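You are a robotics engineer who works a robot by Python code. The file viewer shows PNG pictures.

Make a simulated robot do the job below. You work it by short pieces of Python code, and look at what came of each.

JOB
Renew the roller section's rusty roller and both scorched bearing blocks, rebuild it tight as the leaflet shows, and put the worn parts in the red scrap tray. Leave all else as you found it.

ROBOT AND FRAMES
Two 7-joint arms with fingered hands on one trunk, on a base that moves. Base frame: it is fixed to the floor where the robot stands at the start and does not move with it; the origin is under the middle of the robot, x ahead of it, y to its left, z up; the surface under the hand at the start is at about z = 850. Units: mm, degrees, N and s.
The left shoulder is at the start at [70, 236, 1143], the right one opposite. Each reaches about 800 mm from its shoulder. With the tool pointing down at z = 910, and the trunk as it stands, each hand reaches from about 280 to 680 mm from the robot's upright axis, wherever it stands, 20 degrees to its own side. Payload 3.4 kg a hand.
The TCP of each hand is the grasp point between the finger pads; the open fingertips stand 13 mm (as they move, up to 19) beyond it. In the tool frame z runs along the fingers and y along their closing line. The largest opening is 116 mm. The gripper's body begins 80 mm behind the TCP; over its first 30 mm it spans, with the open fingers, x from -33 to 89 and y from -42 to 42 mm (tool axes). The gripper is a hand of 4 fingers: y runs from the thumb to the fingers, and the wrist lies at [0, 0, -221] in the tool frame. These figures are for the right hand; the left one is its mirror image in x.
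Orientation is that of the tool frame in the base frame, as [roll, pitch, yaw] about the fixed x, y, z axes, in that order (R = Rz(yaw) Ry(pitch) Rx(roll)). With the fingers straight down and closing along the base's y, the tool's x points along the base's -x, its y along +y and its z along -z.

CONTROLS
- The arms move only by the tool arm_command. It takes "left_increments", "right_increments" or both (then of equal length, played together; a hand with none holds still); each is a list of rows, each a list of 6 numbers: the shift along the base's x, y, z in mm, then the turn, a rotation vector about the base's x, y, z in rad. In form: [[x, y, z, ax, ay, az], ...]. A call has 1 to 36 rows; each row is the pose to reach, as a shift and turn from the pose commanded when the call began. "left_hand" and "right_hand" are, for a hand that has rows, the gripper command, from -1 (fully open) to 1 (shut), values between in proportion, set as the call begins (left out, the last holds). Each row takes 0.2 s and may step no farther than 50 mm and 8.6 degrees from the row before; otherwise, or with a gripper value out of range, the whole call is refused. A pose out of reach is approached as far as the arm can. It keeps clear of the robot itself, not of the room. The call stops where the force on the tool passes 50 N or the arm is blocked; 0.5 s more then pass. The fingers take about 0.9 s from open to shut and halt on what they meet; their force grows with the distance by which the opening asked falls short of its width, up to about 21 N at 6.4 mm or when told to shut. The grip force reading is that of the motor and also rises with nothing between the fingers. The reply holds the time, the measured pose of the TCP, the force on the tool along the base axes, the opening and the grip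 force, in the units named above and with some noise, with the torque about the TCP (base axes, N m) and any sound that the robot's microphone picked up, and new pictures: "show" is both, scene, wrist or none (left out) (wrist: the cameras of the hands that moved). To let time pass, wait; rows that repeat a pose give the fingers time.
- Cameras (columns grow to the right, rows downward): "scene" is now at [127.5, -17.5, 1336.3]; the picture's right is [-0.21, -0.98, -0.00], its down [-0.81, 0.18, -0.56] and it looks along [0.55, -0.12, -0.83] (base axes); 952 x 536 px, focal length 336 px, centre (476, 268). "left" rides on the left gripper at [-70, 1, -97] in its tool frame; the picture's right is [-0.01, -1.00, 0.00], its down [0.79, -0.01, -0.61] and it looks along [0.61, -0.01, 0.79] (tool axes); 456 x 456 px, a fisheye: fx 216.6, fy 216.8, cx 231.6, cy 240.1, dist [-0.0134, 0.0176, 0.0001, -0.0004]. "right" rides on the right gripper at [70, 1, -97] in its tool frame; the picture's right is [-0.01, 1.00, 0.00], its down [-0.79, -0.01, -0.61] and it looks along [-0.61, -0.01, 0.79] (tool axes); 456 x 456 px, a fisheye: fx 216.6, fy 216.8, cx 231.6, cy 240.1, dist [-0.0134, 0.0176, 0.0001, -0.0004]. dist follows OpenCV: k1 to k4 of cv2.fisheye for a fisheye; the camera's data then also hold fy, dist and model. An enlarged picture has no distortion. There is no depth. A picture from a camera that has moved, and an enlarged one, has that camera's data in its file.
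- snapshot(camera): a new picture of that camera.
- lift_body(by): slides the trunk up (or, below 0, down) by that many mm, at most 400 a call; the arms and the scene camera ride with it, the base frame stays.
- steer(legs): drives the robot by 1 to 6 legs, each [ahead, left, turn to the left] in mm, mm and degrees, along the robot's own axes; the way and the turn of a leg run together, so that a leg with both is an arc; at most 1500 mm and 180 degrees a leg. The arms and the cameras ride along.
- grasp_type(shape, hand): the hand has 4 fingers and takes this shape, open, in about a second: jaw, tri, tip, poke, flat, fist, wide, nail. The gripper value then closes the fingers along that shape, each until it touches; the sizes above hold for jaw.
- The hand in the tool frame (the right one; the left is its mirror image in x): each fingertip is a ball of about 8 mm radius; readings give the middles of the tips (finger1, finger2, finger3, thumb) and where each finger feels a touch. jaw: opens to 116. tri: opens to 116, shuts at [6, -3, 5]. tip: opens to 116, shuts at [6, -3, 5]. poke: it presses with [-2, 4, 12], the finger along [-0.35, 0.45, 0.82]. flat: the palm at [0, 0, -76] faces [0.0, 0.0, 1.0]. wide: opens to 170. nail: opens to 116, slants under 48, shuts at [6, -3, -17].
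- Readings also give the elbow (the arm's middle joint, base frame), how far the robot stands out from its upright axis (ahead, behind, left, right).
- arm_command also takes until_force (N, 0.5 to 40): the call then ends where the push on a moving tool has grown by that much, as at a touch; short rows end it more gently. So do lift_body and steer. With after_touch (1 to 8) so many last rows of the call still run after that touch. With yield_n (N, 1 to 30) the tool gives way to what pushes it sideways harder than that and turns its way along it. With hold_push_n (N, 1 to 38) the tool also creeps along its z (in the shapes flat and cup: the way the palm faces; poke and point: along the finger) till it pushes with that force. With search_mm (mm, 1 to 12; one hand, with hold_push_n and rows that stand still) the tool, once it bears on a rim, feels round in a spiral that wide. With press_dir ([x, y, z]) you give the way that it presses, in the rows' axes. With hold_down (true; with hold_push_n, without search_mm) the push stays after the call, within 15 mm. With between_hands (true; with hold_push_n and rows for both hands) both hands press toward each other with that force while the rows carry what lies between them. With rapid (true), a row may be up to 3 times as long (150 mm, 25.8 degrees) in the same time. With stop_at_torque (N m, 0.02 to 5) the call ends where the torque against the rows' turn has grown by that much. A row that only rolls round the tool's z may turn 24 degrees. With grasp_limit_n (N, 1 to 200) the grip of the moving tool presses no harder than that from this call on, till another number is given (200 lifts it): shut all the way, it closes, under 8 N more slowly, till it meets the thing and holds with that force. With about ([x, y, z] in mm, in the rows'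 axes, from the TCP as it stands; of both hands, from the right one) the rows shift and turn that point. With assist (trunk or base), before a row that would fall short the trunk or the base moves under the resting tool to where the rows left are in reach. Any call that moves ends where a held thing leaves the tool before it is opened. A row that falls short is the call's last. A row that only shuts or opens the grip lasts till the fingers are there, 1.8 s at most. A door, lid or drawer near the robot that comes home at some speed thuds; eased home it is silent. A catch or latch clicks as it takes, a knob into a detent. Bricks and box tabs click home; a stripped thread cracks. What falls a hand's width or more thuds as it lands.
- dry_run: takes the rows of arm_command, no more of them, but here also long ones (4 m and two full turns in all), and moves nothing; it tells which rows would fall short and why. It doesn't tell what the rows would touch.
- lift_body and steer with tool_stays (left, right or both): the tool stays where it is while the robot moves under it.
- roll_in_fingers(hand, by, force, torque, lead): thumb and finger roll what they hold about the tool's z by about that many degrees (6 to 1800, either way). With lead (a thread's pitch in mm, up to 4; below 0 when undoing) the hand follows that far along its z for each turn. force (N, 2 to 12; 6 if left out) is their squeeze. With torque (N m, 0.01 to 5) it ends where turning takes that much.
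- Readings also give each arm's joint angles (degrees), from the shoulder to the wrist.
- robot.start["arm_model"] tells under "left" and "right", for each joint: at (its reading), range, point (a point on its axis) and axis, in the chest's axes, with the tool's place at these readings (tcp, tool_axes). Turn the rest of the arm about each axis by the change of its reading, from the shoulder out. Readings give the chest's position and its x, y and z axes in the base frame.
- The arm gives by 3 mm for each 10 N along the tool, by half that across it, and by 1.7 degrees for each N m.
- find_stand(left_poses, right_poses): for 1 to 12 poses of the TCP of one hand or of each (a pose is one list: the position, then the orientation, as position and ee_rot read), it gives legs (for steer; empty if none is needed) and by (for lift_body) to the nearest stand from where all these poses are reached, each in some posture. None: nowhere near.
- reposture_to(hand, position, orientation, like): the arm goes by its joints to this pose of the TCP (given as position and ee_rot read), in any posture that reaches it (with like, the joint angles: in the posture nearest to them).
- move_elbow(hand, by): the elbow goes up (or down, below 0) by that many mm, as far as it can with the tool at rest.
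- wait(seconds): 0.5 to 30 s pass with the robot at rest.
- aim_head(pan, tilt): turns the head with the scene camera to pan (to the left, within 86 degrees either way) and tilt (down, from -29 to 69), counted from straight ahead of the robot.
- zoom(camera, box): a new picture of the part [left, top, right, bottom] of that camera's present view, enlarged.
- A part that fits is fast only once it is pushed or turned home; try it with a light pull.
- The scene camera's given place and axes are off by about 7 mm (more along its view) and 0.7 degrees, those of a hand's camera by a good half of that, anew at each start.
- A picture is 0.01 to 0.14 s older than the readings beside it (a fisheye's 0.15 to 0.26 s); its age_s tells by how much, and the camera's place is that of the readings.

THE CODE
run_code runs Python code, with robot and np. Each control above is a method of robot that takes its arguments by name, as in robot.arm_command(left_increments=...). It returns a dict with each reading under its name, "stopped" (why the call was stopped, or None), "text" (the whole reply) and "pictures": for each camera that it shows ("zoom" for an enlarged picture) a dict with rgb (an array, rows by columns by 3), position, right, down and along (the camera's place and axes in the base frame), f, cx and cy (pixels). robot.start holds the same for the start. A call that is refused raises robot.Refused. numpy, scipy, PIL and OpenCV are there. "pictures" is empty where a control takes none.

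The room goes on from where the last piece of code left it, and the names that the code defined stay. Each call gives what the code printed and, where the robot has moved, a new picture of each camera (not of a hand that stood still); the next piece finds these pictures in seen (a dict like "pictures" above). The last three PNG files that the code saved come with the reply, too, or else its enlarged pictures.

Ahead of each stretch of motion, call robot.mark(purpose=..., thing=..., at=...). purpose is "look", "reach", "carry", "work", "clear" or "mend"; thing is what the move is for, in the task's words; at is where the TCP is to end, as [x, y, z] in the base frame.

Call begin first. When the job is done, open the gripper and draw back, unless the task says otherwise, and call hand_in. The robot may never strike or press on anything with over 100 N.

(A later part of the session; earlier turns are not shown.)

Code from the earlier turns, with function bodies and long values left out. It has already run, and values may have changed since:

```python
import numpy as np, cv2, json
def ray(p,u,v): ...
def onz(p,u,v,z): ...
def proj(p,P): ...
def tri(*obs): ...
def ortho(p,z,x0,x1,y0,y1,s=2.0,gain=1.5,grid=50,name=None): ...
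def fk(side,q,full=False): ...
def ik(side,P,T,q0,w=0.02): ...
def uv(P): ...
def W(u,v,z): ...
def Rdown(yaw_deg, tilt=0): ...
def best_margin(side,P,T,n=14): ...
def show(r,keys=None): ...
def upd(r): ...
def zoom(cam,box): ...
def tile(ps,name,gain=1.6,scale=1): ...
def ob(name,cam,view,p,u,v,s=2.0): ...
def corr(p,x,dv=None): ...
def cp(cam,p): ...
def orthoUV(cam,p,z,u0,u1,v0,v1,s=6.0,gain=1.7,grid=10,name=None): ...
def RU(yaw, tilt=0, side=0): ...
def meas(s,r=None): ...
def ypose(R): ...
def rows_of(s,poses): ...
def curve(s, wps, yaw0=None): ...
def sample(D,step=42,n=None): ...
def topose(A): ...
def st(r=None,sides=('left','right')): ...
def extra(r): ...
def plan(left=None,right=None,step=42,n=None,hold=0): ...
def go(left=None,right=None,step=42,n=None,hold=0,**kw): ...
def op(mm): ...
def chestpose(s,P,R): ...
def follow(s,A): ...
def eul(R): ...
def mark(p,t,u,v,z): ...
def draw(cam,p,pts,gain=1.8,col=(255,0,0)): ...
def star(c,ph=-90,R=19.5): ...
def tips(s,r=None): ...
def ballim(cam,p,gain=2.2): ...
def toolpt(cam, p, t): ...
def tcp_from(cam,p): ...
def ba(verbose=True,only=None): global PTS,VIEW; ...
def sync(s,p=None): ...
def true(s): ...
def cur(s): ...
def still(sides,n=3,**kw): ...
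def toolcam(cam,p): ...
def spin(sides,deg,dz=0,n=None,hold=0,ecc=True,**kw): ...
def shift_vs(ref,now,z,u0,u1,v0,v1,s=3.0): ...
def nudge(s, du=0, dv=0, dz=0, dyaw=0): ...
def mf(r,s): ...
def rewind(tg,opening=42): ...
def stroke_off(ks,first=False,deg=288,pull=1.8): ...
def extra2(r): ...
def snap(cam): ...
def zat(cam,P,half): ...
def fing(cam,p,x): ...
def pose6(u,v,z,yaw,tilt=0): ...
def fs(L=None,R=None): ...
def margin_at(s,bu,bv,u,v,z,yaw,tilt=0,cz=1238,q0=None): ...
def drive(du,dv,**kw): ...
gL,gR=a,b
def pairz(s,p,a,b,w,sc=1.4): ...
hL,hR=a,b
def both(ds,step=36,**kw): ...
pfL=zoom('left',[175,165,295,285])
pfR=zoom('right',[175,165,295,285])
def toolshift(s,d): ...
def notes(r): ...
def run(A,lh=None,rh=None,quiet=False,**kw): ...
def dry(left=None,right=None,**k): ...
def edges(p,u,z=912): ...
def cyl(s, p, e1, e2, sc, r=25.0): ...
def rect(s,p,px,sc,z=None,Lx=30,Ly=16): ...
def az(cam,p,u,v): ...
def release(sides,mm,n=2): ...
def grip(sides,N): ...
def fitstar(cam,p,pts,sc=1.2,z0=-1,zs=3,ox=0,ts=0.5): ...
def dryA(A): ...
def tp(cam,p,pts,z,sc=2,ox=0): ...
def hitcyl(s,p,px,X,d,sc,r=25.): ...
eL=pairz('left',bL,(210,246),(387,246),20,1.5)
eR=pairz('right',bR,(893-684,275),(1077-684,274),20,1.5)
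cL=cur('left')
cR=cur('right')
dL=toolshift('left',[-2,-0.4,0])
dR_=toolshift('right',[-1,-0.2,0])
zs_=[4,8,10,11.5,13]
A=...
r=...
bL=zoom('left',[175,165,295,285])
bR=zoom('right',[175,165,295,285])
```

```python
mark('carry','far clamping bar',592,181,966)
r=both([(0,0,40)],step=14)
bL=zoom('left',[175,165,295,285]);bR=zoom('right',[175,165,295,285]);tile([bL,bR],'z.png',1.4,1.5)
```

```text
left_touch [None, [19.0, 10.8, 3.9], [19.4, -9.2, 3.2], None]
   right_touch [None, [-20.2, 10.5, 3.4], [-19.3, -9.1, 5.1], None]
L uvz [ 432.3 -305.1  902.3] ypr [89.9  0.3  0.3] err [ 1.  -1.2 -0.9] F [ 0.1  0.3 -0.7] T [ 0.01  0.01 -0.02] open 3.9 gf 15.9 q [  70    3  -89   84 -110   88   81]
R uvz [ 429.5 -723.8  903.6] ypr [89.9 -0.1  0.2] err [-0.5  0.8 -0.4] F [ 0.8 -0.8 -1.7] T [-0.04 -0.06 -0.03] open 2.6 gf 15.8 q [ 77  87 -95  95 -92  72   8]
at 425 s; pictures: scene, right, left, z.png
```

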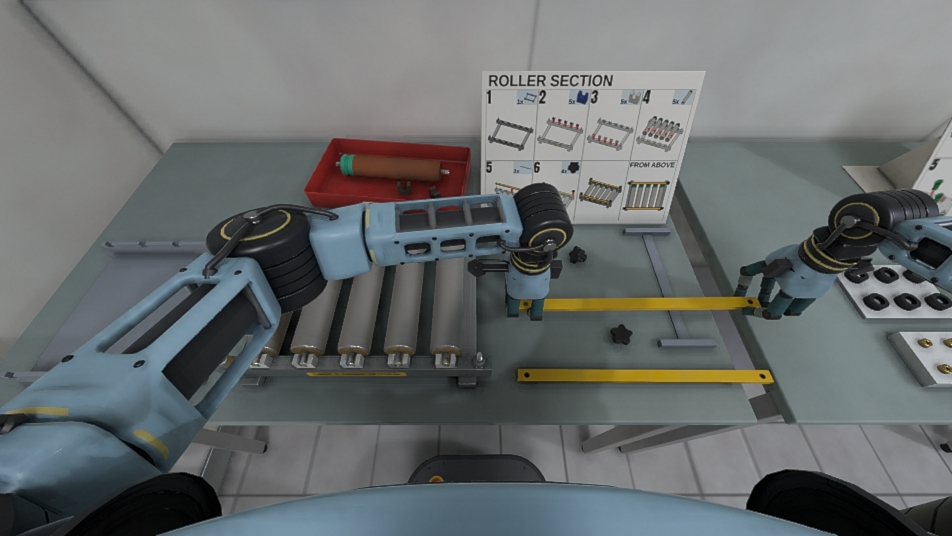

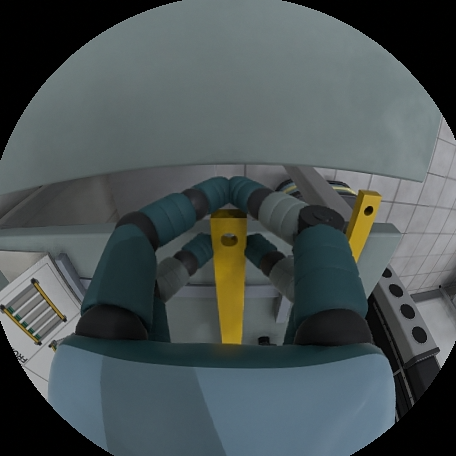

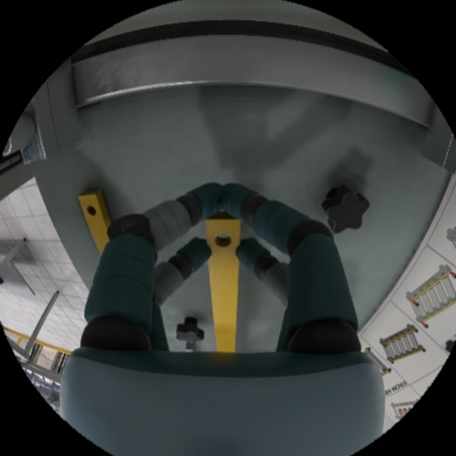

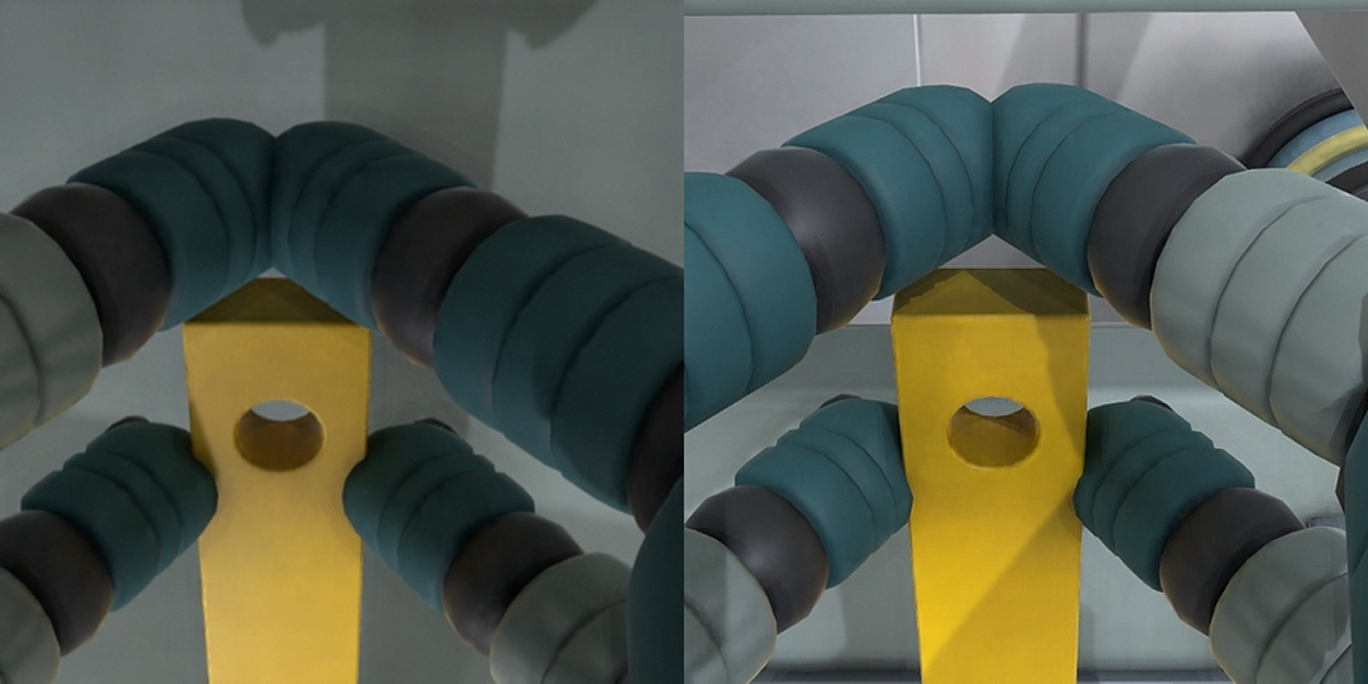

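```python
eL=pairz('left',bL,(184,323),(372,323),20,1.5);eR=pairz('right',bR,(892-684,315),(1090-684,315),20,1.5);print(eL,eR)
HL=tp('left',bL,[(280,435)],eL[2],1.5)[0];HR=tp('right',bR,[(994,432)],eR[2],1.5,684)[0];print(HL.round(1),HR.round(1))
cL=cur('left');cR=cur('right')
hl=cL[:3]+toolshift('left',HL);hr=cR[:3]+toolshift('right',HR);print(hl,hr)
D=(np.array([593,169.5])+np.array([592.3,-231]))/2-(hl[:2]+hr[:2])/2;print(D)
ds=[(3,8,50),(45,130,82),(D[0]-8,D[1]-40,80),(D[0],D[1],64)]
Lw=[tuple(cL+np.r_[d,0,0,0]) for d in ds];Rw=[tuple(cR+np.r_[d,0,0,0]) for d in ds]
if dry(left=Lw,right=Rw,step=32):
    r=go(left=Lw,right=Rw,step=32,hold=1)
    bL=zoom('left',[175,165,295,285]);bR=zoom('right',[175,165,295,285]);tile([bL,bR],'z.png',1.4,1.5)
```

```text
[-4.   1.6  4.8] [4.1 0.6 1.7]
[11.   1.5  4.8] [-10.7   0.6   1.7]
[ 429.81737635 -314.94138766  898.35618796] [ 429.31291537 -713.83197279  902.33861275]
[163.08485414 483.63668023]
19 rows: ['every row is in reach']
   left_touch [None, [19.1, 10.7, 4.0], [18.7, -9.5, 3.3], None]
   right_touch [None, [-19.0, 10.8, 3.8], [-18.9, -9.0, 4.2], None]
L uvz [593.1 179.1 966.8] ypr [90.   0.1  0.1] err [-1.3 -0.6 -0.4] F [-0.2 -1.2 -1.4] T [ 0.02 -0.01 -0.02] open 3.9 gf 16.0 q [  77   52  -75   63 -100   90   11]
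R uvz [ 595.6 -240.   968.8] ypr [89.7 -0.1  0. ] err [2.6 0.9 0.8] F [-0.1  0.6 -1.2] T [-0.   -0.02  0.  ] open 2.6 gf 15.7 q [ 84   4 -88  52 -95  87  49]
at 431 s; pictures: scene, right, left, z.png
```

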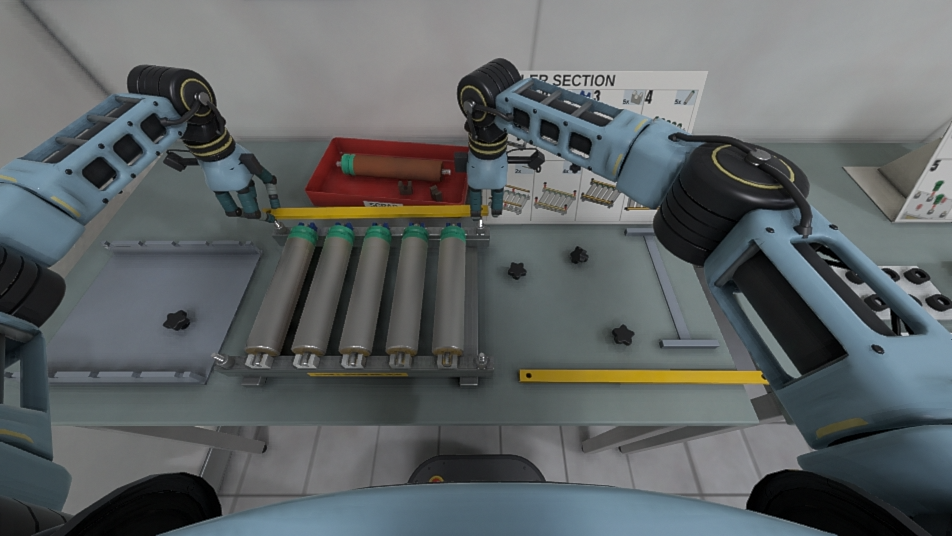

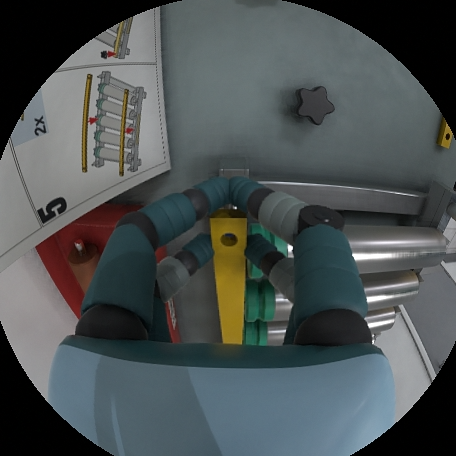

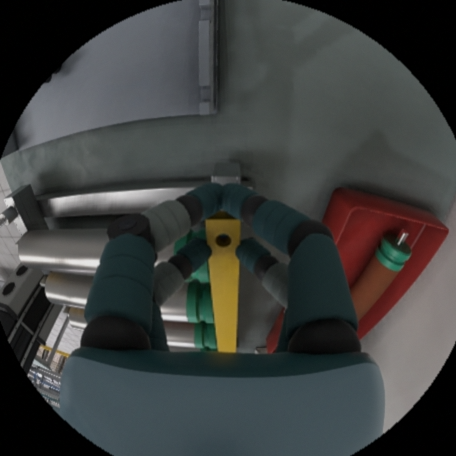

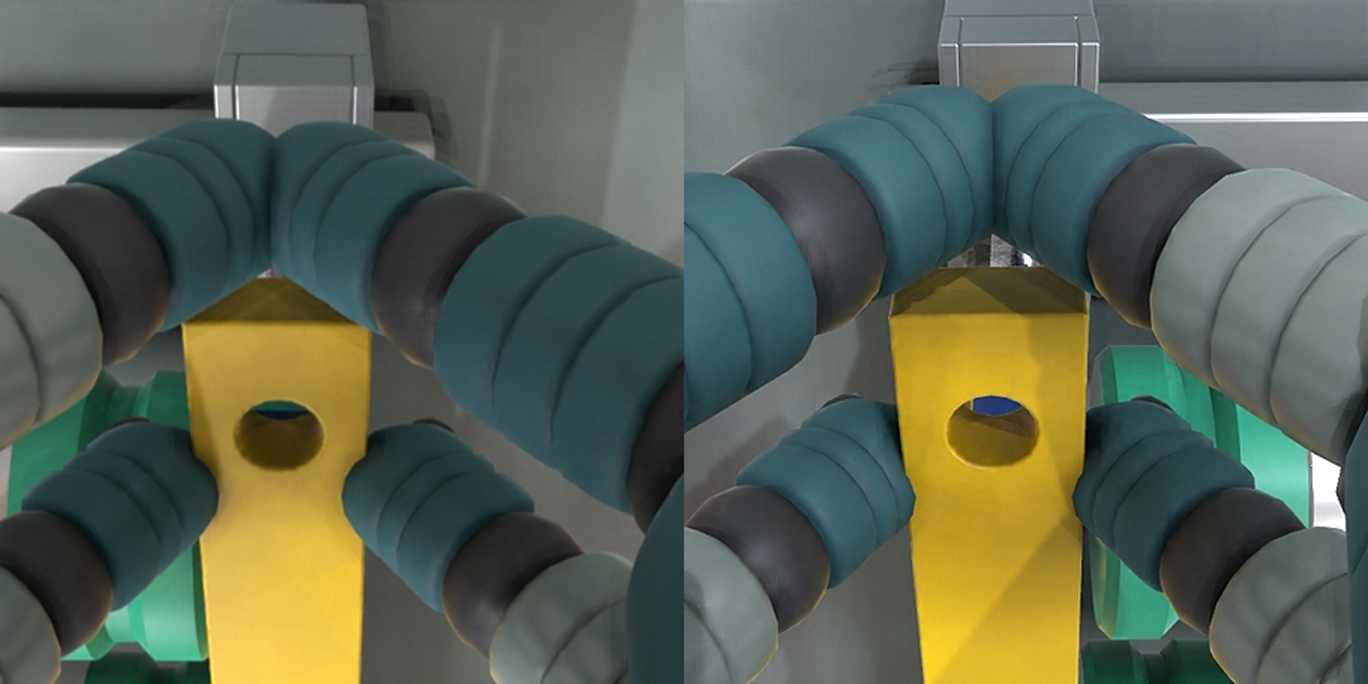

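```python
tile([hL,hR],'ref.png',1.4,1.5);tile([gL,gR],'ref2.png',1.4,1.5)
print(uv(hL['position']),uv(hR['position']),uv(gL['position']),uv(gR['position']),uv(bL['position']),uv(bR['position']))
s1=zat('scene',W(593,169.5,945),18);s2=zat('scene',W(592,-231,945),18);tile([s1,s2],'zs.png',1.5,0.8)
```

```text
[ 592.2  249.9 1068.3] [ 590.2 -310.7 1066.6] [ 592.1  248.5 1032.4] [ 592.1 -311.2 1033.4] [ 592.6  248.2 1064.2] [ 594.8 -311.4 1067.1]
at 431 s; pictures: ref.png, ref2.png, zs.png
```

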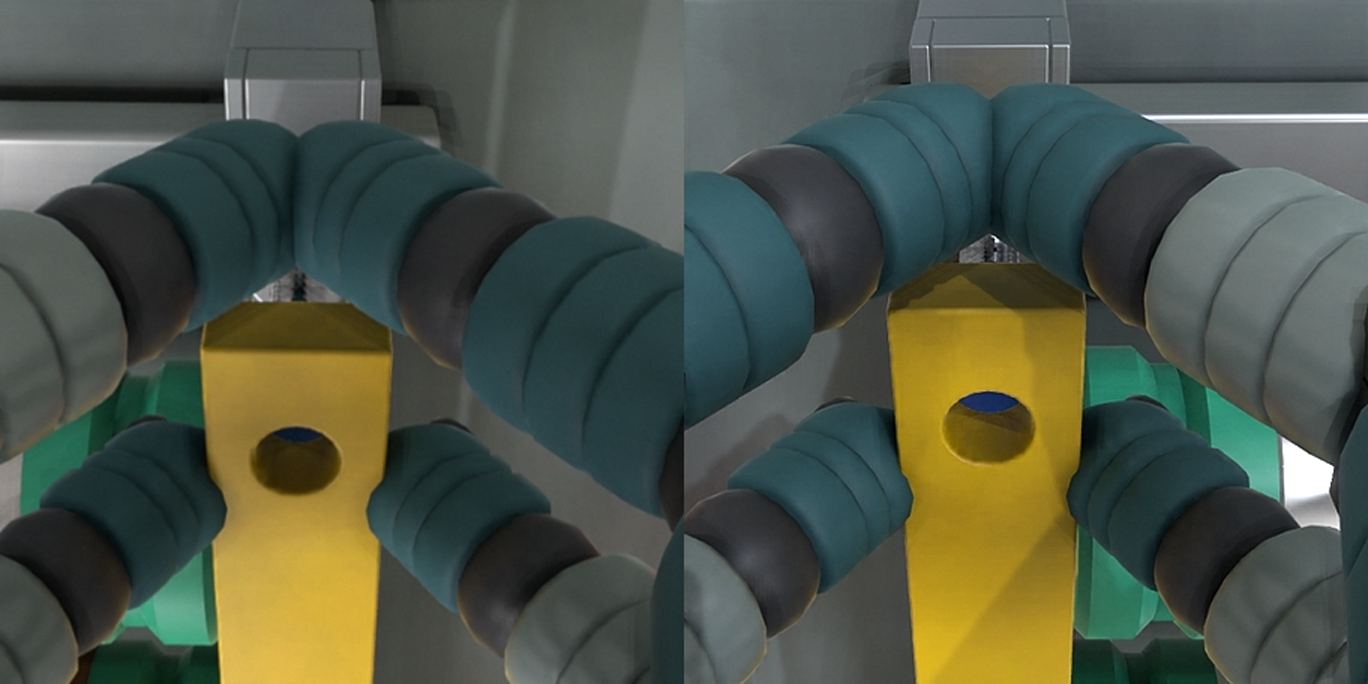

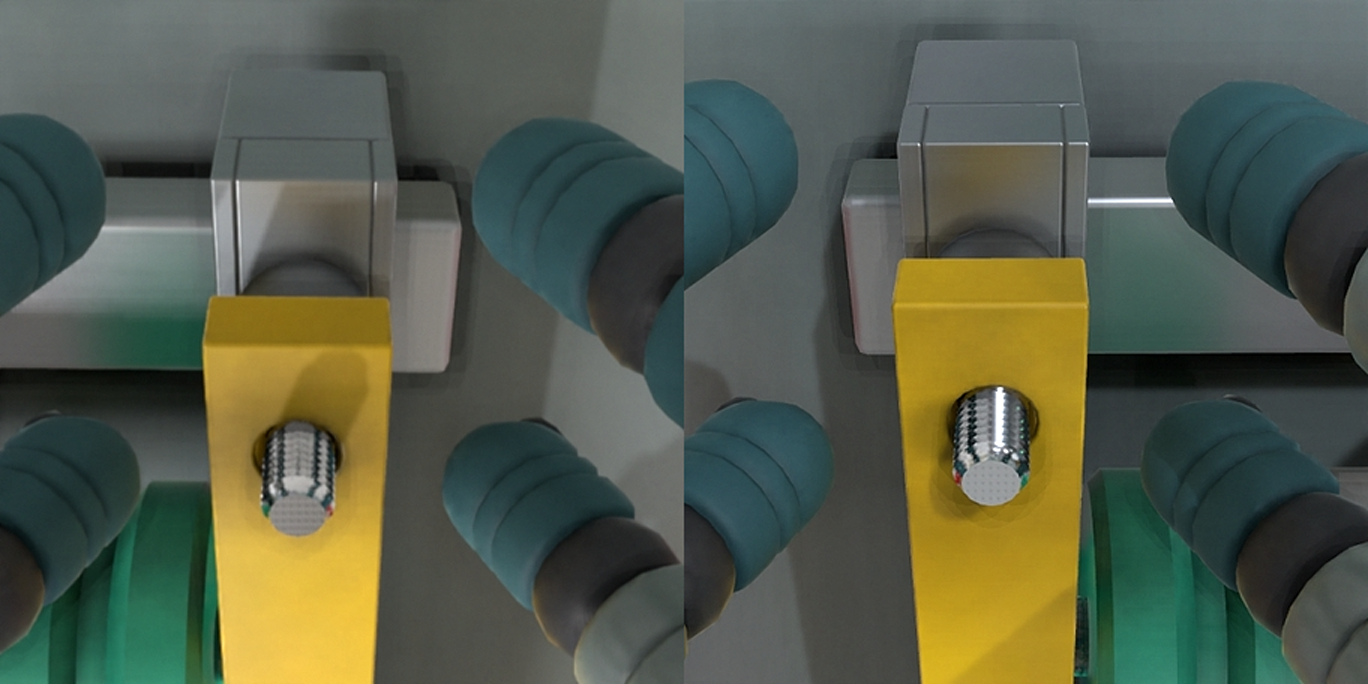

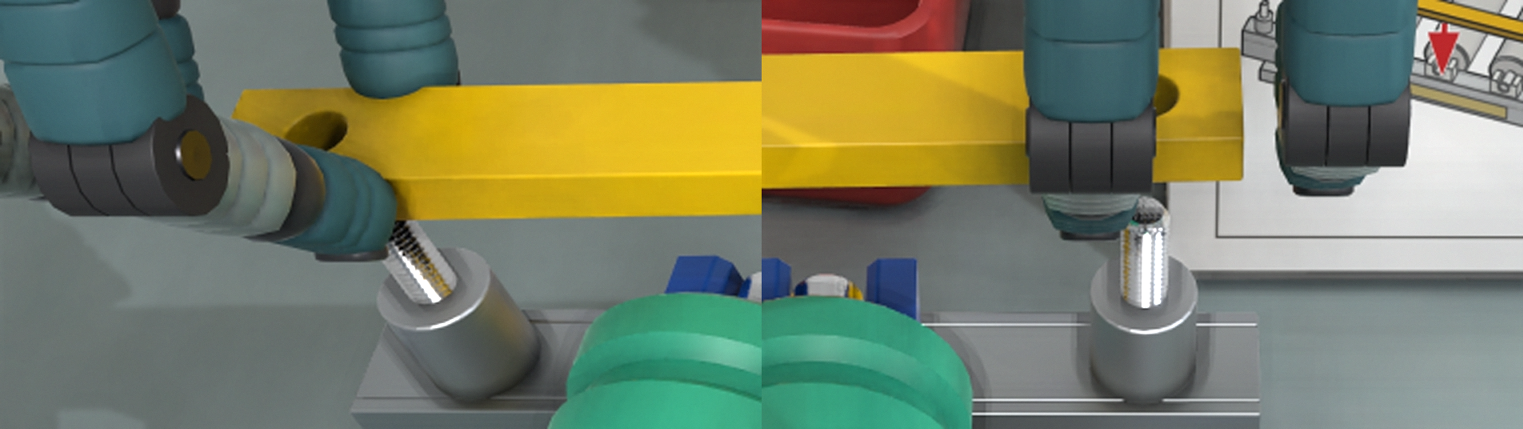

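```python
def railw(s,p,a,b,z,ox=0): P=tp(s,p,[a,b],z,1.5,ox);return P.mean(0),np.linalg.norm(P[0]-P[1])
zb=pairz('left',gL,(203,346),(391,347),20,1.5);zb2=pairz('right',gR,(892-684,305),(1089-684,304),20,1.5);print(zb,zb2)
rl,wl=railw('left',gL,(211,180),(397,181),zb[2]+28.8);rr,wr=railw('right',gR,(897,145),(1089,143),zb2[2]+28.8,684)
sl=tp('left',gL,[(297,453)],zb[2],1.5)[0];sr=tp('right',gR,[(995,420)],zb2[2],1.5,684)[0]
print(rl,wl,sl,rr,wr,sr)
OFFS={'left':(sl-rl)[:2],'right':(sr-rr)[:2]};RW={'left':wl,'right':wr};print(OFFS)
def studerr(s,p,a,b,hole,ox=0):
    e=pairz(s,p,(a[0]-ox,a[1]),(b[0]-ox,b[1]),RW[s],1.5);d=e[:2]+OFFS[s]-hole[:2];print(s,'rail',e,'stud-hole',d.round(1),'table',toolshift(s,np.r_[d,0]).round(1));return d
hl_=tp('left',hL,[(296,461)],zb[2],1.5)[0];hr_=tp('right',hR,[(989,427)],zb2[2],1.5,684)[0]
studerr('left',hL,(223,78),(381,80),hl_);studerr('right',hR,(909,46),(1070,44),hr_,684)
HL=tp('left',bL,[(280,434)],4.8,1.5)[0];HR=tp('right',bR,[(993,431)],1.7,1.5,684)[0]
dl=studerr('left',bL,(214,85),(374,87),HL);dr=studerr('right',bR,(938,44),(1100,42),HR,684)
```

```text
[-2.1 -0.5  3.3] [4.7 0.5 2.8]
[-7.5000905  -0.74039174 32.1       ] 22.930628647746158 [12.44215502 -0.43764739  3.3       ] [ 9.55484124  0.52996911 31.6       ] 22.828117701995463 [-9.92687441  0.75534536  2.8       ]
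{'left': array([19.94224552,  0.30274435]), 'right': array([-19.48171566,   0.22537625])}
left rail [-8.1  0.1 64.3] stud-hole [-1.8  0.7] table [-0.7  1.8  0. ]
right rail [10.1 -0.3 65. ] stud-hole [ 1.5 -0.2] table [ 0.2 -1.5 -0. ]
left rail [-8.1  1.2 61.7] stud-hole [ 1. -0.] table [ 0. -1. -0.]
right rail [10.6  3.9 64.2] stud-hole [1.7 3.6] table [-3.6 -1.7  0. ]
at 431 s; pictures: none, as the robot has not moved
```

```python
cL=cur('left');cR=cur('right')
fr=[0.5,0.9,1,1]
A={'left':np.array([cL+[0,-1.2*min(1,2*f),-7*f,0,0,0] for f in fr]),'right':np.array([cR+[-3.2*min(1,2*f),-1.2*min(1,2*f),-12*f,0,0,0] for f in fr])}
r=run(A)
bL=zoom('left',[175,165,295,285]);bR=zoom('right',[175,165,295,285]);tile([bL,bR],'z.png',1.4,1.5)
s1=zat('scene',W(593,169.5,945),18);s2=zat('scene',W(592,-231,945),18);tile([s1,s2],'zs.png',1.5,0.8)
```

```text
left_touch [None, [18.8, 10.5, 4.2], [19.0, -8.7, 3.6], None]
   right_touch [None, [-18.3, 11.4, 3.9], [-18.8, -9.1, 5.0], None]
L uvz [594.4 177.5 960.8] ypr [89.8  0.2  0.1] err [ 0.  -1.   0.6] F [-0.1 -1.5 -1.6] T [ 0.01 -0.01 -0.02] open 3.8 gf 16.3 q [  76   51  -76   63 -100   89   11]
R uvz [ 591.6 -242.2  955.9] ypr [89.7 -0.1  0. ] err [ 1.7 -0.1 -0.1] F [ 1.2  1.6 -2. ] T [-0.01  0.02  0.02] open 2.6 gf 15.9 q [ 83   4 -89  54 -96  86  50]
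at 432 s; pictures: scene, right, left, z.png, zs.png
```

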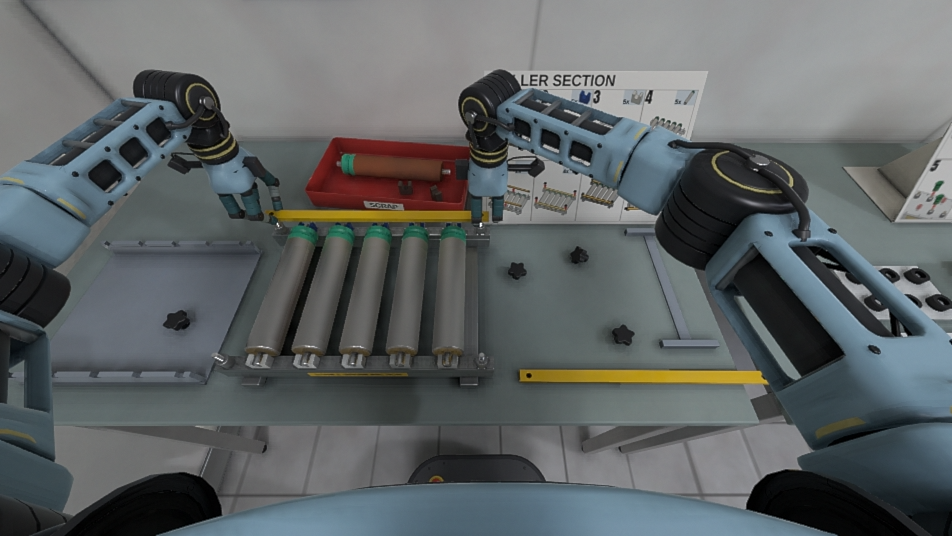

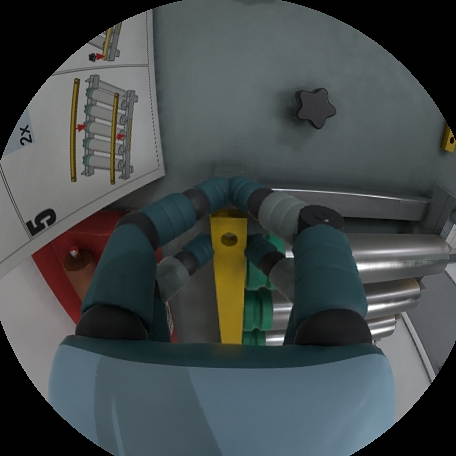

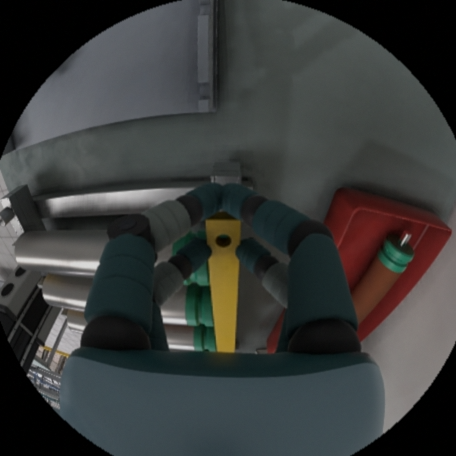

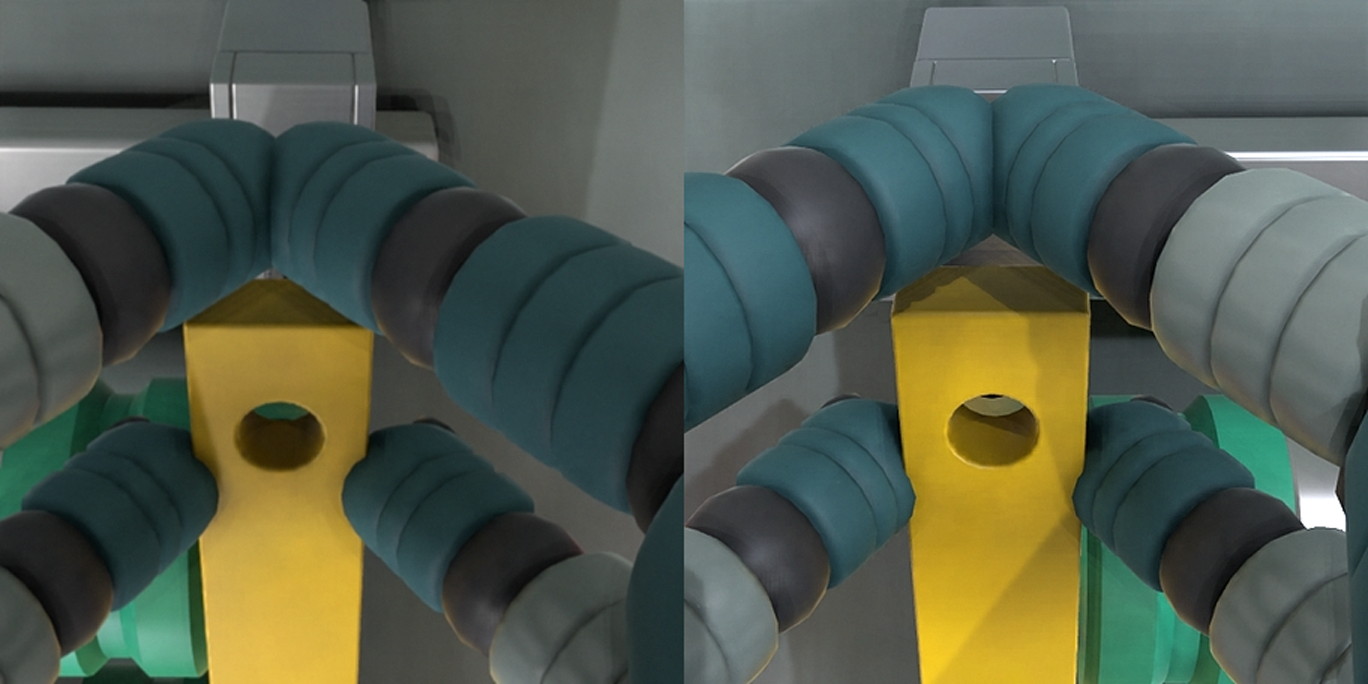

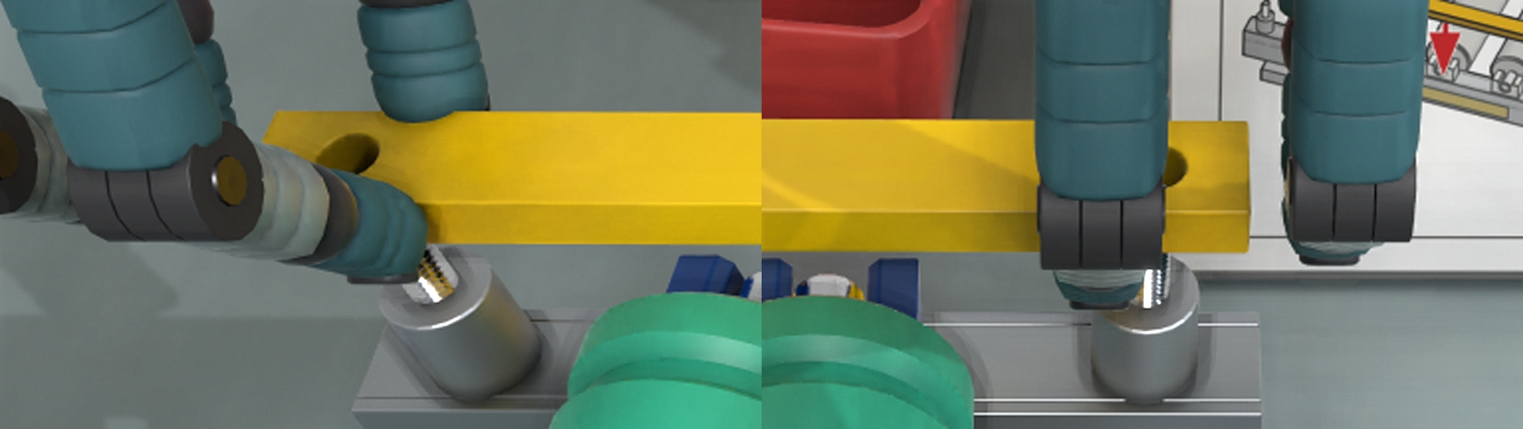

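```python
HL=tp('left',bL,[(280,436)],4.8,1.5)[0];HR=tp('right',bR,[(993,430)],1.7,1.5,684)[0]
dl=studerr('left',bL,(210,84),(376,85),HL);dr=studerr('right',bR,(908,93),(1081,91),HR,684)
q=cp('scene',s2)
print('R hole',uv(onz(q,(1160-762)/0.8,166/0.8,955)),'bar end',uv(onz(q,(1249-762)/0.8,211/0.8,955)),uv(onz(q,(1247-762)/0.8,122/0.8,955)),'collar',uv(onz(q,(1145-762)/0.8,294/0.8,926.5)))
q=cp('scene',s1)
print('L hole',uv(onz(q,348/0.8,155/0.8,955.5)),'collar',uv(onz(q,435/0.8,288/0.8,926.5)))
```

```text
left rail [-10.5   1.2  56. ] stud-hole [-1.7 -0. ] table [0.  1.7 0. ]
right rail [ 8.9  0.5 50. ] stud-hole [-0.1  0.2] table [-0.2  0.1  0. ]
R hole [ 593.3 -233.5  955. ] bar end [ 583.6 -247.7  955. ] [ 602.9 -247.8  955. ] collar [ 590.8 -231.5  926.5]
L hole [596.  170.1 955.5] collar [593.  169.2 926.5]
at 432 s; pictures: none, as the robot has not moved
```

```python
cL=cur('left');cR=cur('right')
zs_=[0.5,2,4,6,9,12,15,18,21,23]
A={'left':np.array([cL+[0,1.2,-z_,0,0,0] for z_ in zs_]),'right':np.array([cR+[0,1.2,-z_*0.96,0,0,0] for z_ in zs_])}
r=run(A,until_force=5)
bL=zoom('left',[175,165,295,285]);bR=zoom('right',[175,165,295,285]);tile([bL,bR],'z.png',1.4,1.5)
s1=zat('scene',W(593,169.5,935),18);s2=zat('scene',W(592,-231,935),18);tile([s1,s2],'zs.png',1.5,0.8)
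```

```text
left_touch [None, [19.3, 10.4, 3.9], [18.9, -8.4, 3.6], None]
   right_touch [None, [-19.3, 10.9, 4.8], [-19.0, -9.5, 4.3], None]
L uvz [593.9 179.2 937.2] ypr [89.8  0.3  0.1] err [-0.5 -0.5  0. ] F [ 0.6 -0.1  1.7] T [-0.07 -0.03  0.  ] open 3.9 gf 16.5 q [  74   50  -76   61 -100   86   10]
R uvz [ 591.1 -241.9  934.8] ypr [89.7 -0.1  0. ] err [ 1.3 -1.   0.9] F [2.6 0.3 0.4] T [ 0.05  0.01 -0.07] open 2.6 gf 16.0 q [ 81   4 -90  52 -97  84  49]
at 434 s; pictures: scene, right, left, z.png, zs.png
```

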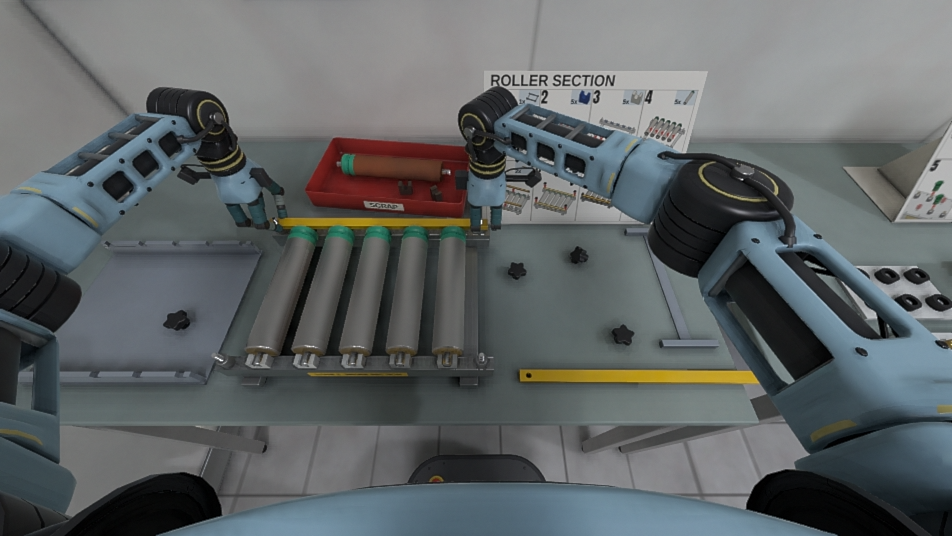

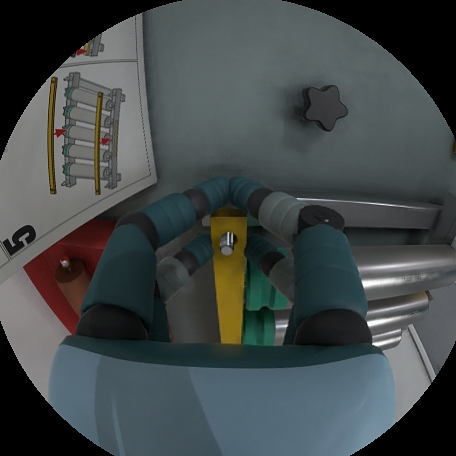

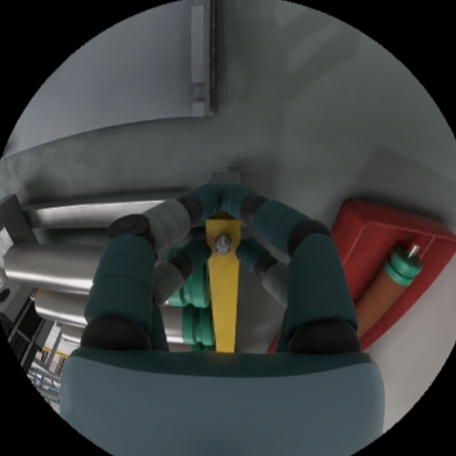

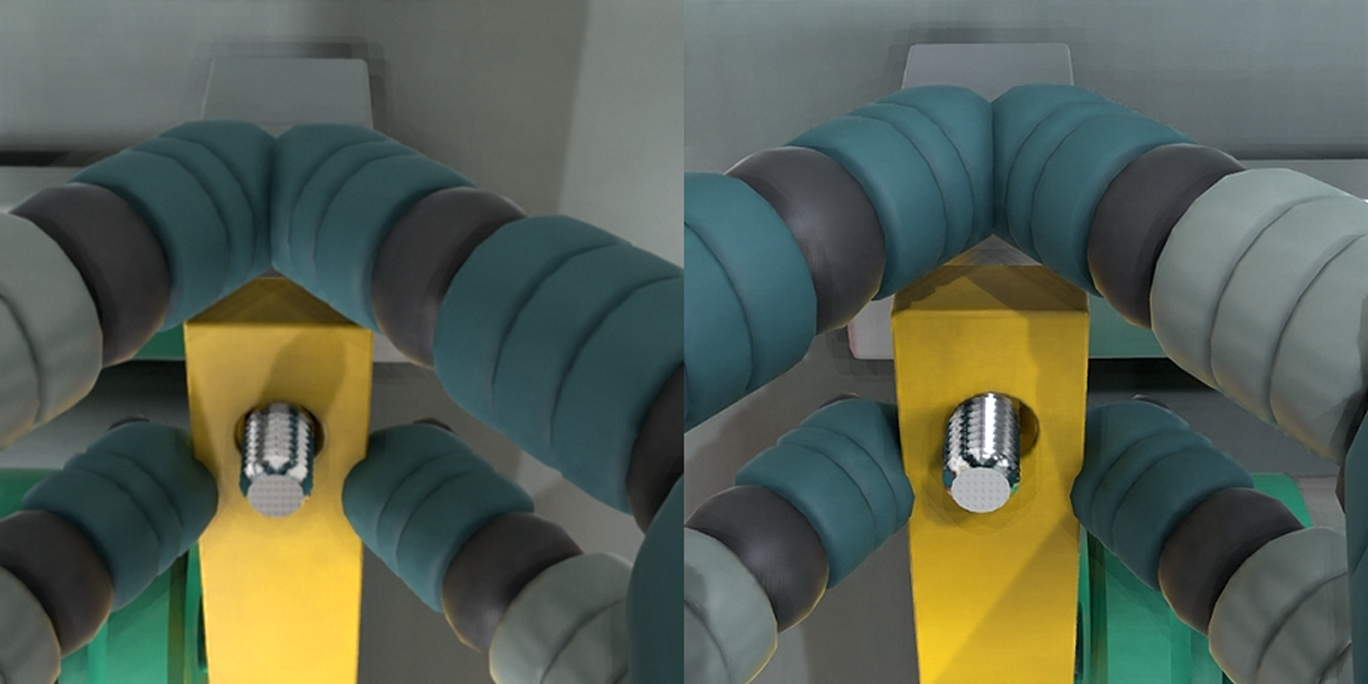

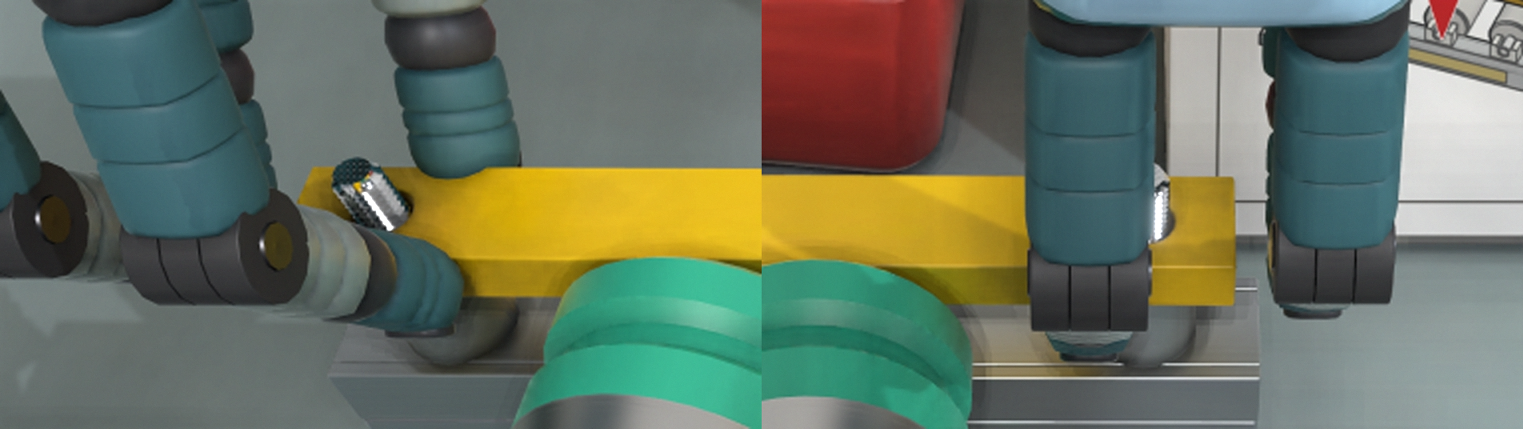

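```python
cL=cur('left');cR=cur('right');mark('clear','far clamping bar',cL[0],cL[1],975)
r=release(['left','right'],32,3)
assert r.get('left_touch') is None and r.get('right_touch') is None
Lw=[(cL[0]-2,cL[1]-2,975,90,0,0),(470,-40,990,90,0,0),(340,-270,975,90,0,0),(314,-304,925,90,0,0),(314,-304,876,90,0,0)]
Rw=[(cR[0]-2,cR[1]-2,975,90,0,0),(470,-462,990,90,0,0),(338,-692,975,90,0,0),(311.5,-726,925,90,0,0),(311.5,-726,876,90,0,0)]
if dry(left=Lw,right=Rw):
    mark('reach','near clamping bar',314,-304,863)
    r=go(left=Lw,right=Rw,hold=1)
    bL=zoom('left',[175,165,295,285]);bR=zoom('right',[175,165,295,285]);tile([bL,bR],'z.png',1.4,1.5)
```

```text
left open 32.6 gf 0.1 touch None
right open 32.6 gf 0.0 touch None
18 rows: ['every row is in reach']
L uvz [ 316.3 -303.8  874.9] ypr [89.9 -0.1 -0.2] err [ 2.3  0.2 -1.1] F [ 0.  -0.3 -0.2] T [ 0.01 -0.04 -0.01] open 32.6 gf 0.0 q [  66    4  -96  104 -115   88  101]
R uvz [ 316.7 -726.5  874.9] ypr [89.8  0.2 -0.2] err [ 5.2 -0.5 -1.1] F [ 0.9 -0.3  0.2] T [ 0.02  0.01 -0.02] open 32.6 gf 0.0 q [  75  107 -103  113  -98   63    8]
at 440 s; pictures: scene, right, left, z.png
```

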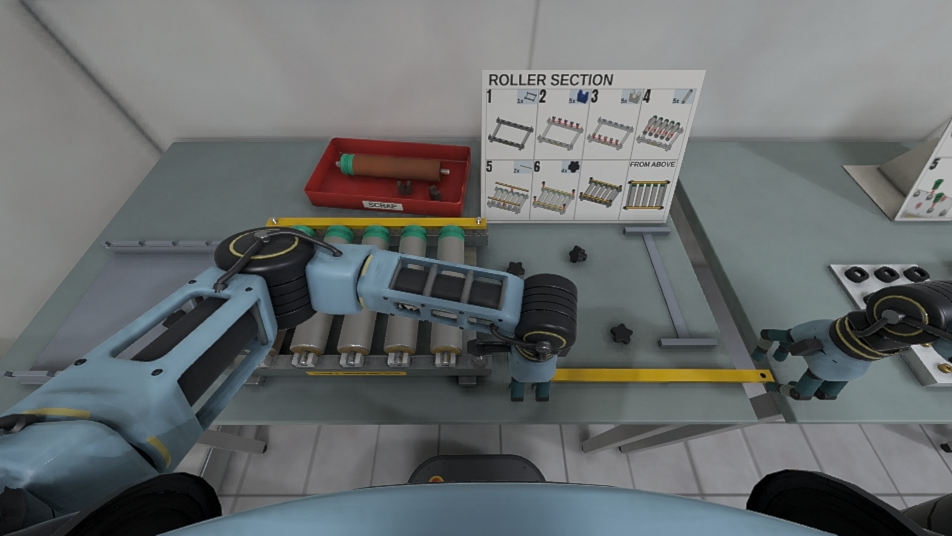

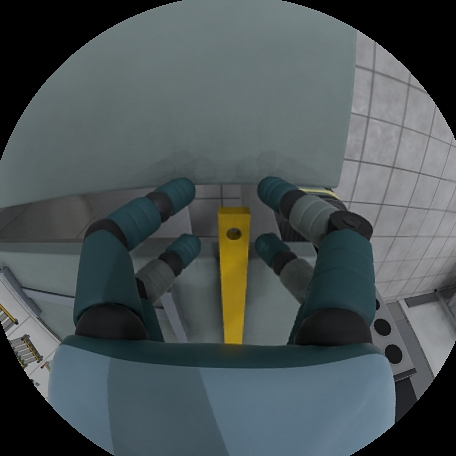

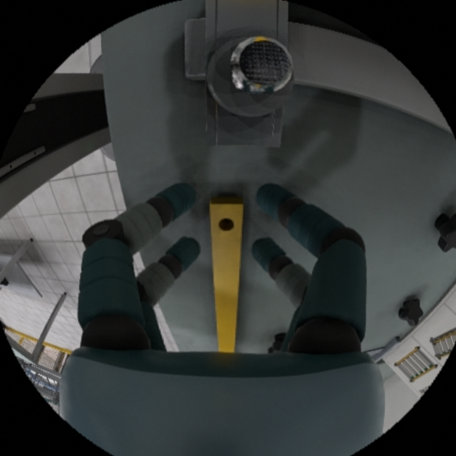

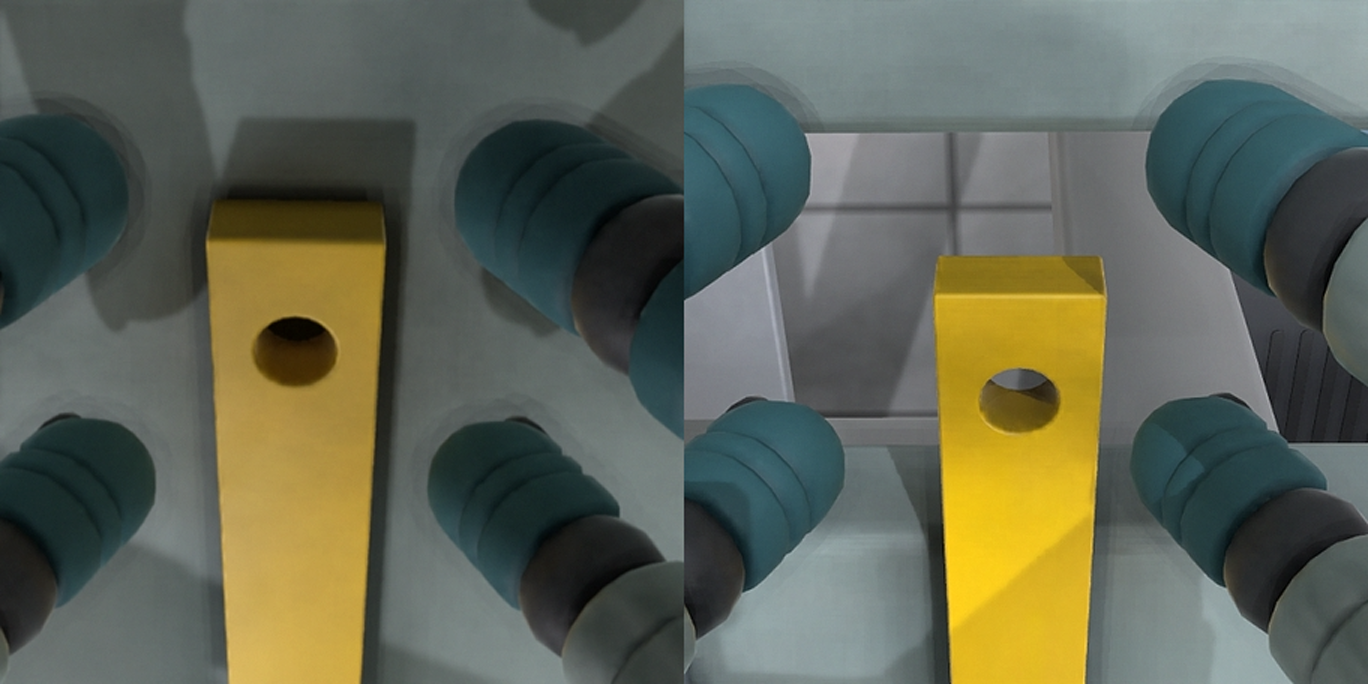

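```python
eL=pairz('left',bL,(206,241),(386,241),20,1.5);eR=pairz('right',bR,(935-684,296),(1107-684,295),20,1.5);print(eL,eR)
HL=tp('left',bL,[(295,351)],eL[2],1.5)[0];HR=tp('right',bR,[(1020,400)],eR[2]-1,1.5,684)[0];print(HL.round(1),HR.round(1))
print(tp('right',bR,[(1000,131)],24,1.5,684).round(1))
```

```text
[-8.3 -0.1 15. ] [-3.3  3.7 18.1]
[ 6.3  0.  15. ] [-17.5   3.6  17.1]
[[14.3  1.5 24. ]]
at 440 s; pictures: none, as the robot has not moved
```

```python
cL=cur('left');cR=cur('right');dL=toolshift('left',[-1.5,0,0]);dR_=toolshift('right',[-10,3.3,0])
zs_=[2,5,9,11.5,13.5]
A={'left':np.array([cL+np.r_[dL[:2],-z_,0,0,0] for z_ in zs_]),'right':np.array([cR+np.r_[dR_[:2]*min(1,0.6*(i+1)),-z_,0,0,0] for i,z_ in enumerate(zs_)])}
r=run(A,until_force=9)
bL=zoom('left',[175,165,295,285]);bR=zoom('right',[175,165,295,285]);tile([bL,bR],'z.png',1.4,1.5)
```

```text
left_touch [[-20.1, 26.1, 14.1], [14.3, 25.5, 14.3], [17.1, -26.2, 13.8], None]
L uvz [ 315.3 -302.6  864.7] ypr [89.9 -0.1 -0.3] err [ 1.3 -0.1  2.2] F [0.5 0.2 5.4] T [ 0.03 -0.03 -0.02] open 32.4 gf 0.1 q [  66    4  -98  103 -116   86  101]
R uvz [ 310.2 -716.9  862.7] ypr [89.8  0.2 -0.2] err [ 2.  -0.9  0.2] F [ 0.1 -0.7 -0.5] T [-0.02 -0.01  0.01] open 32.6 gf 0.1 q [  73  106 -105  115 -100   60   11]
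at 442 s; pictures: scene, right, left, z.png
```

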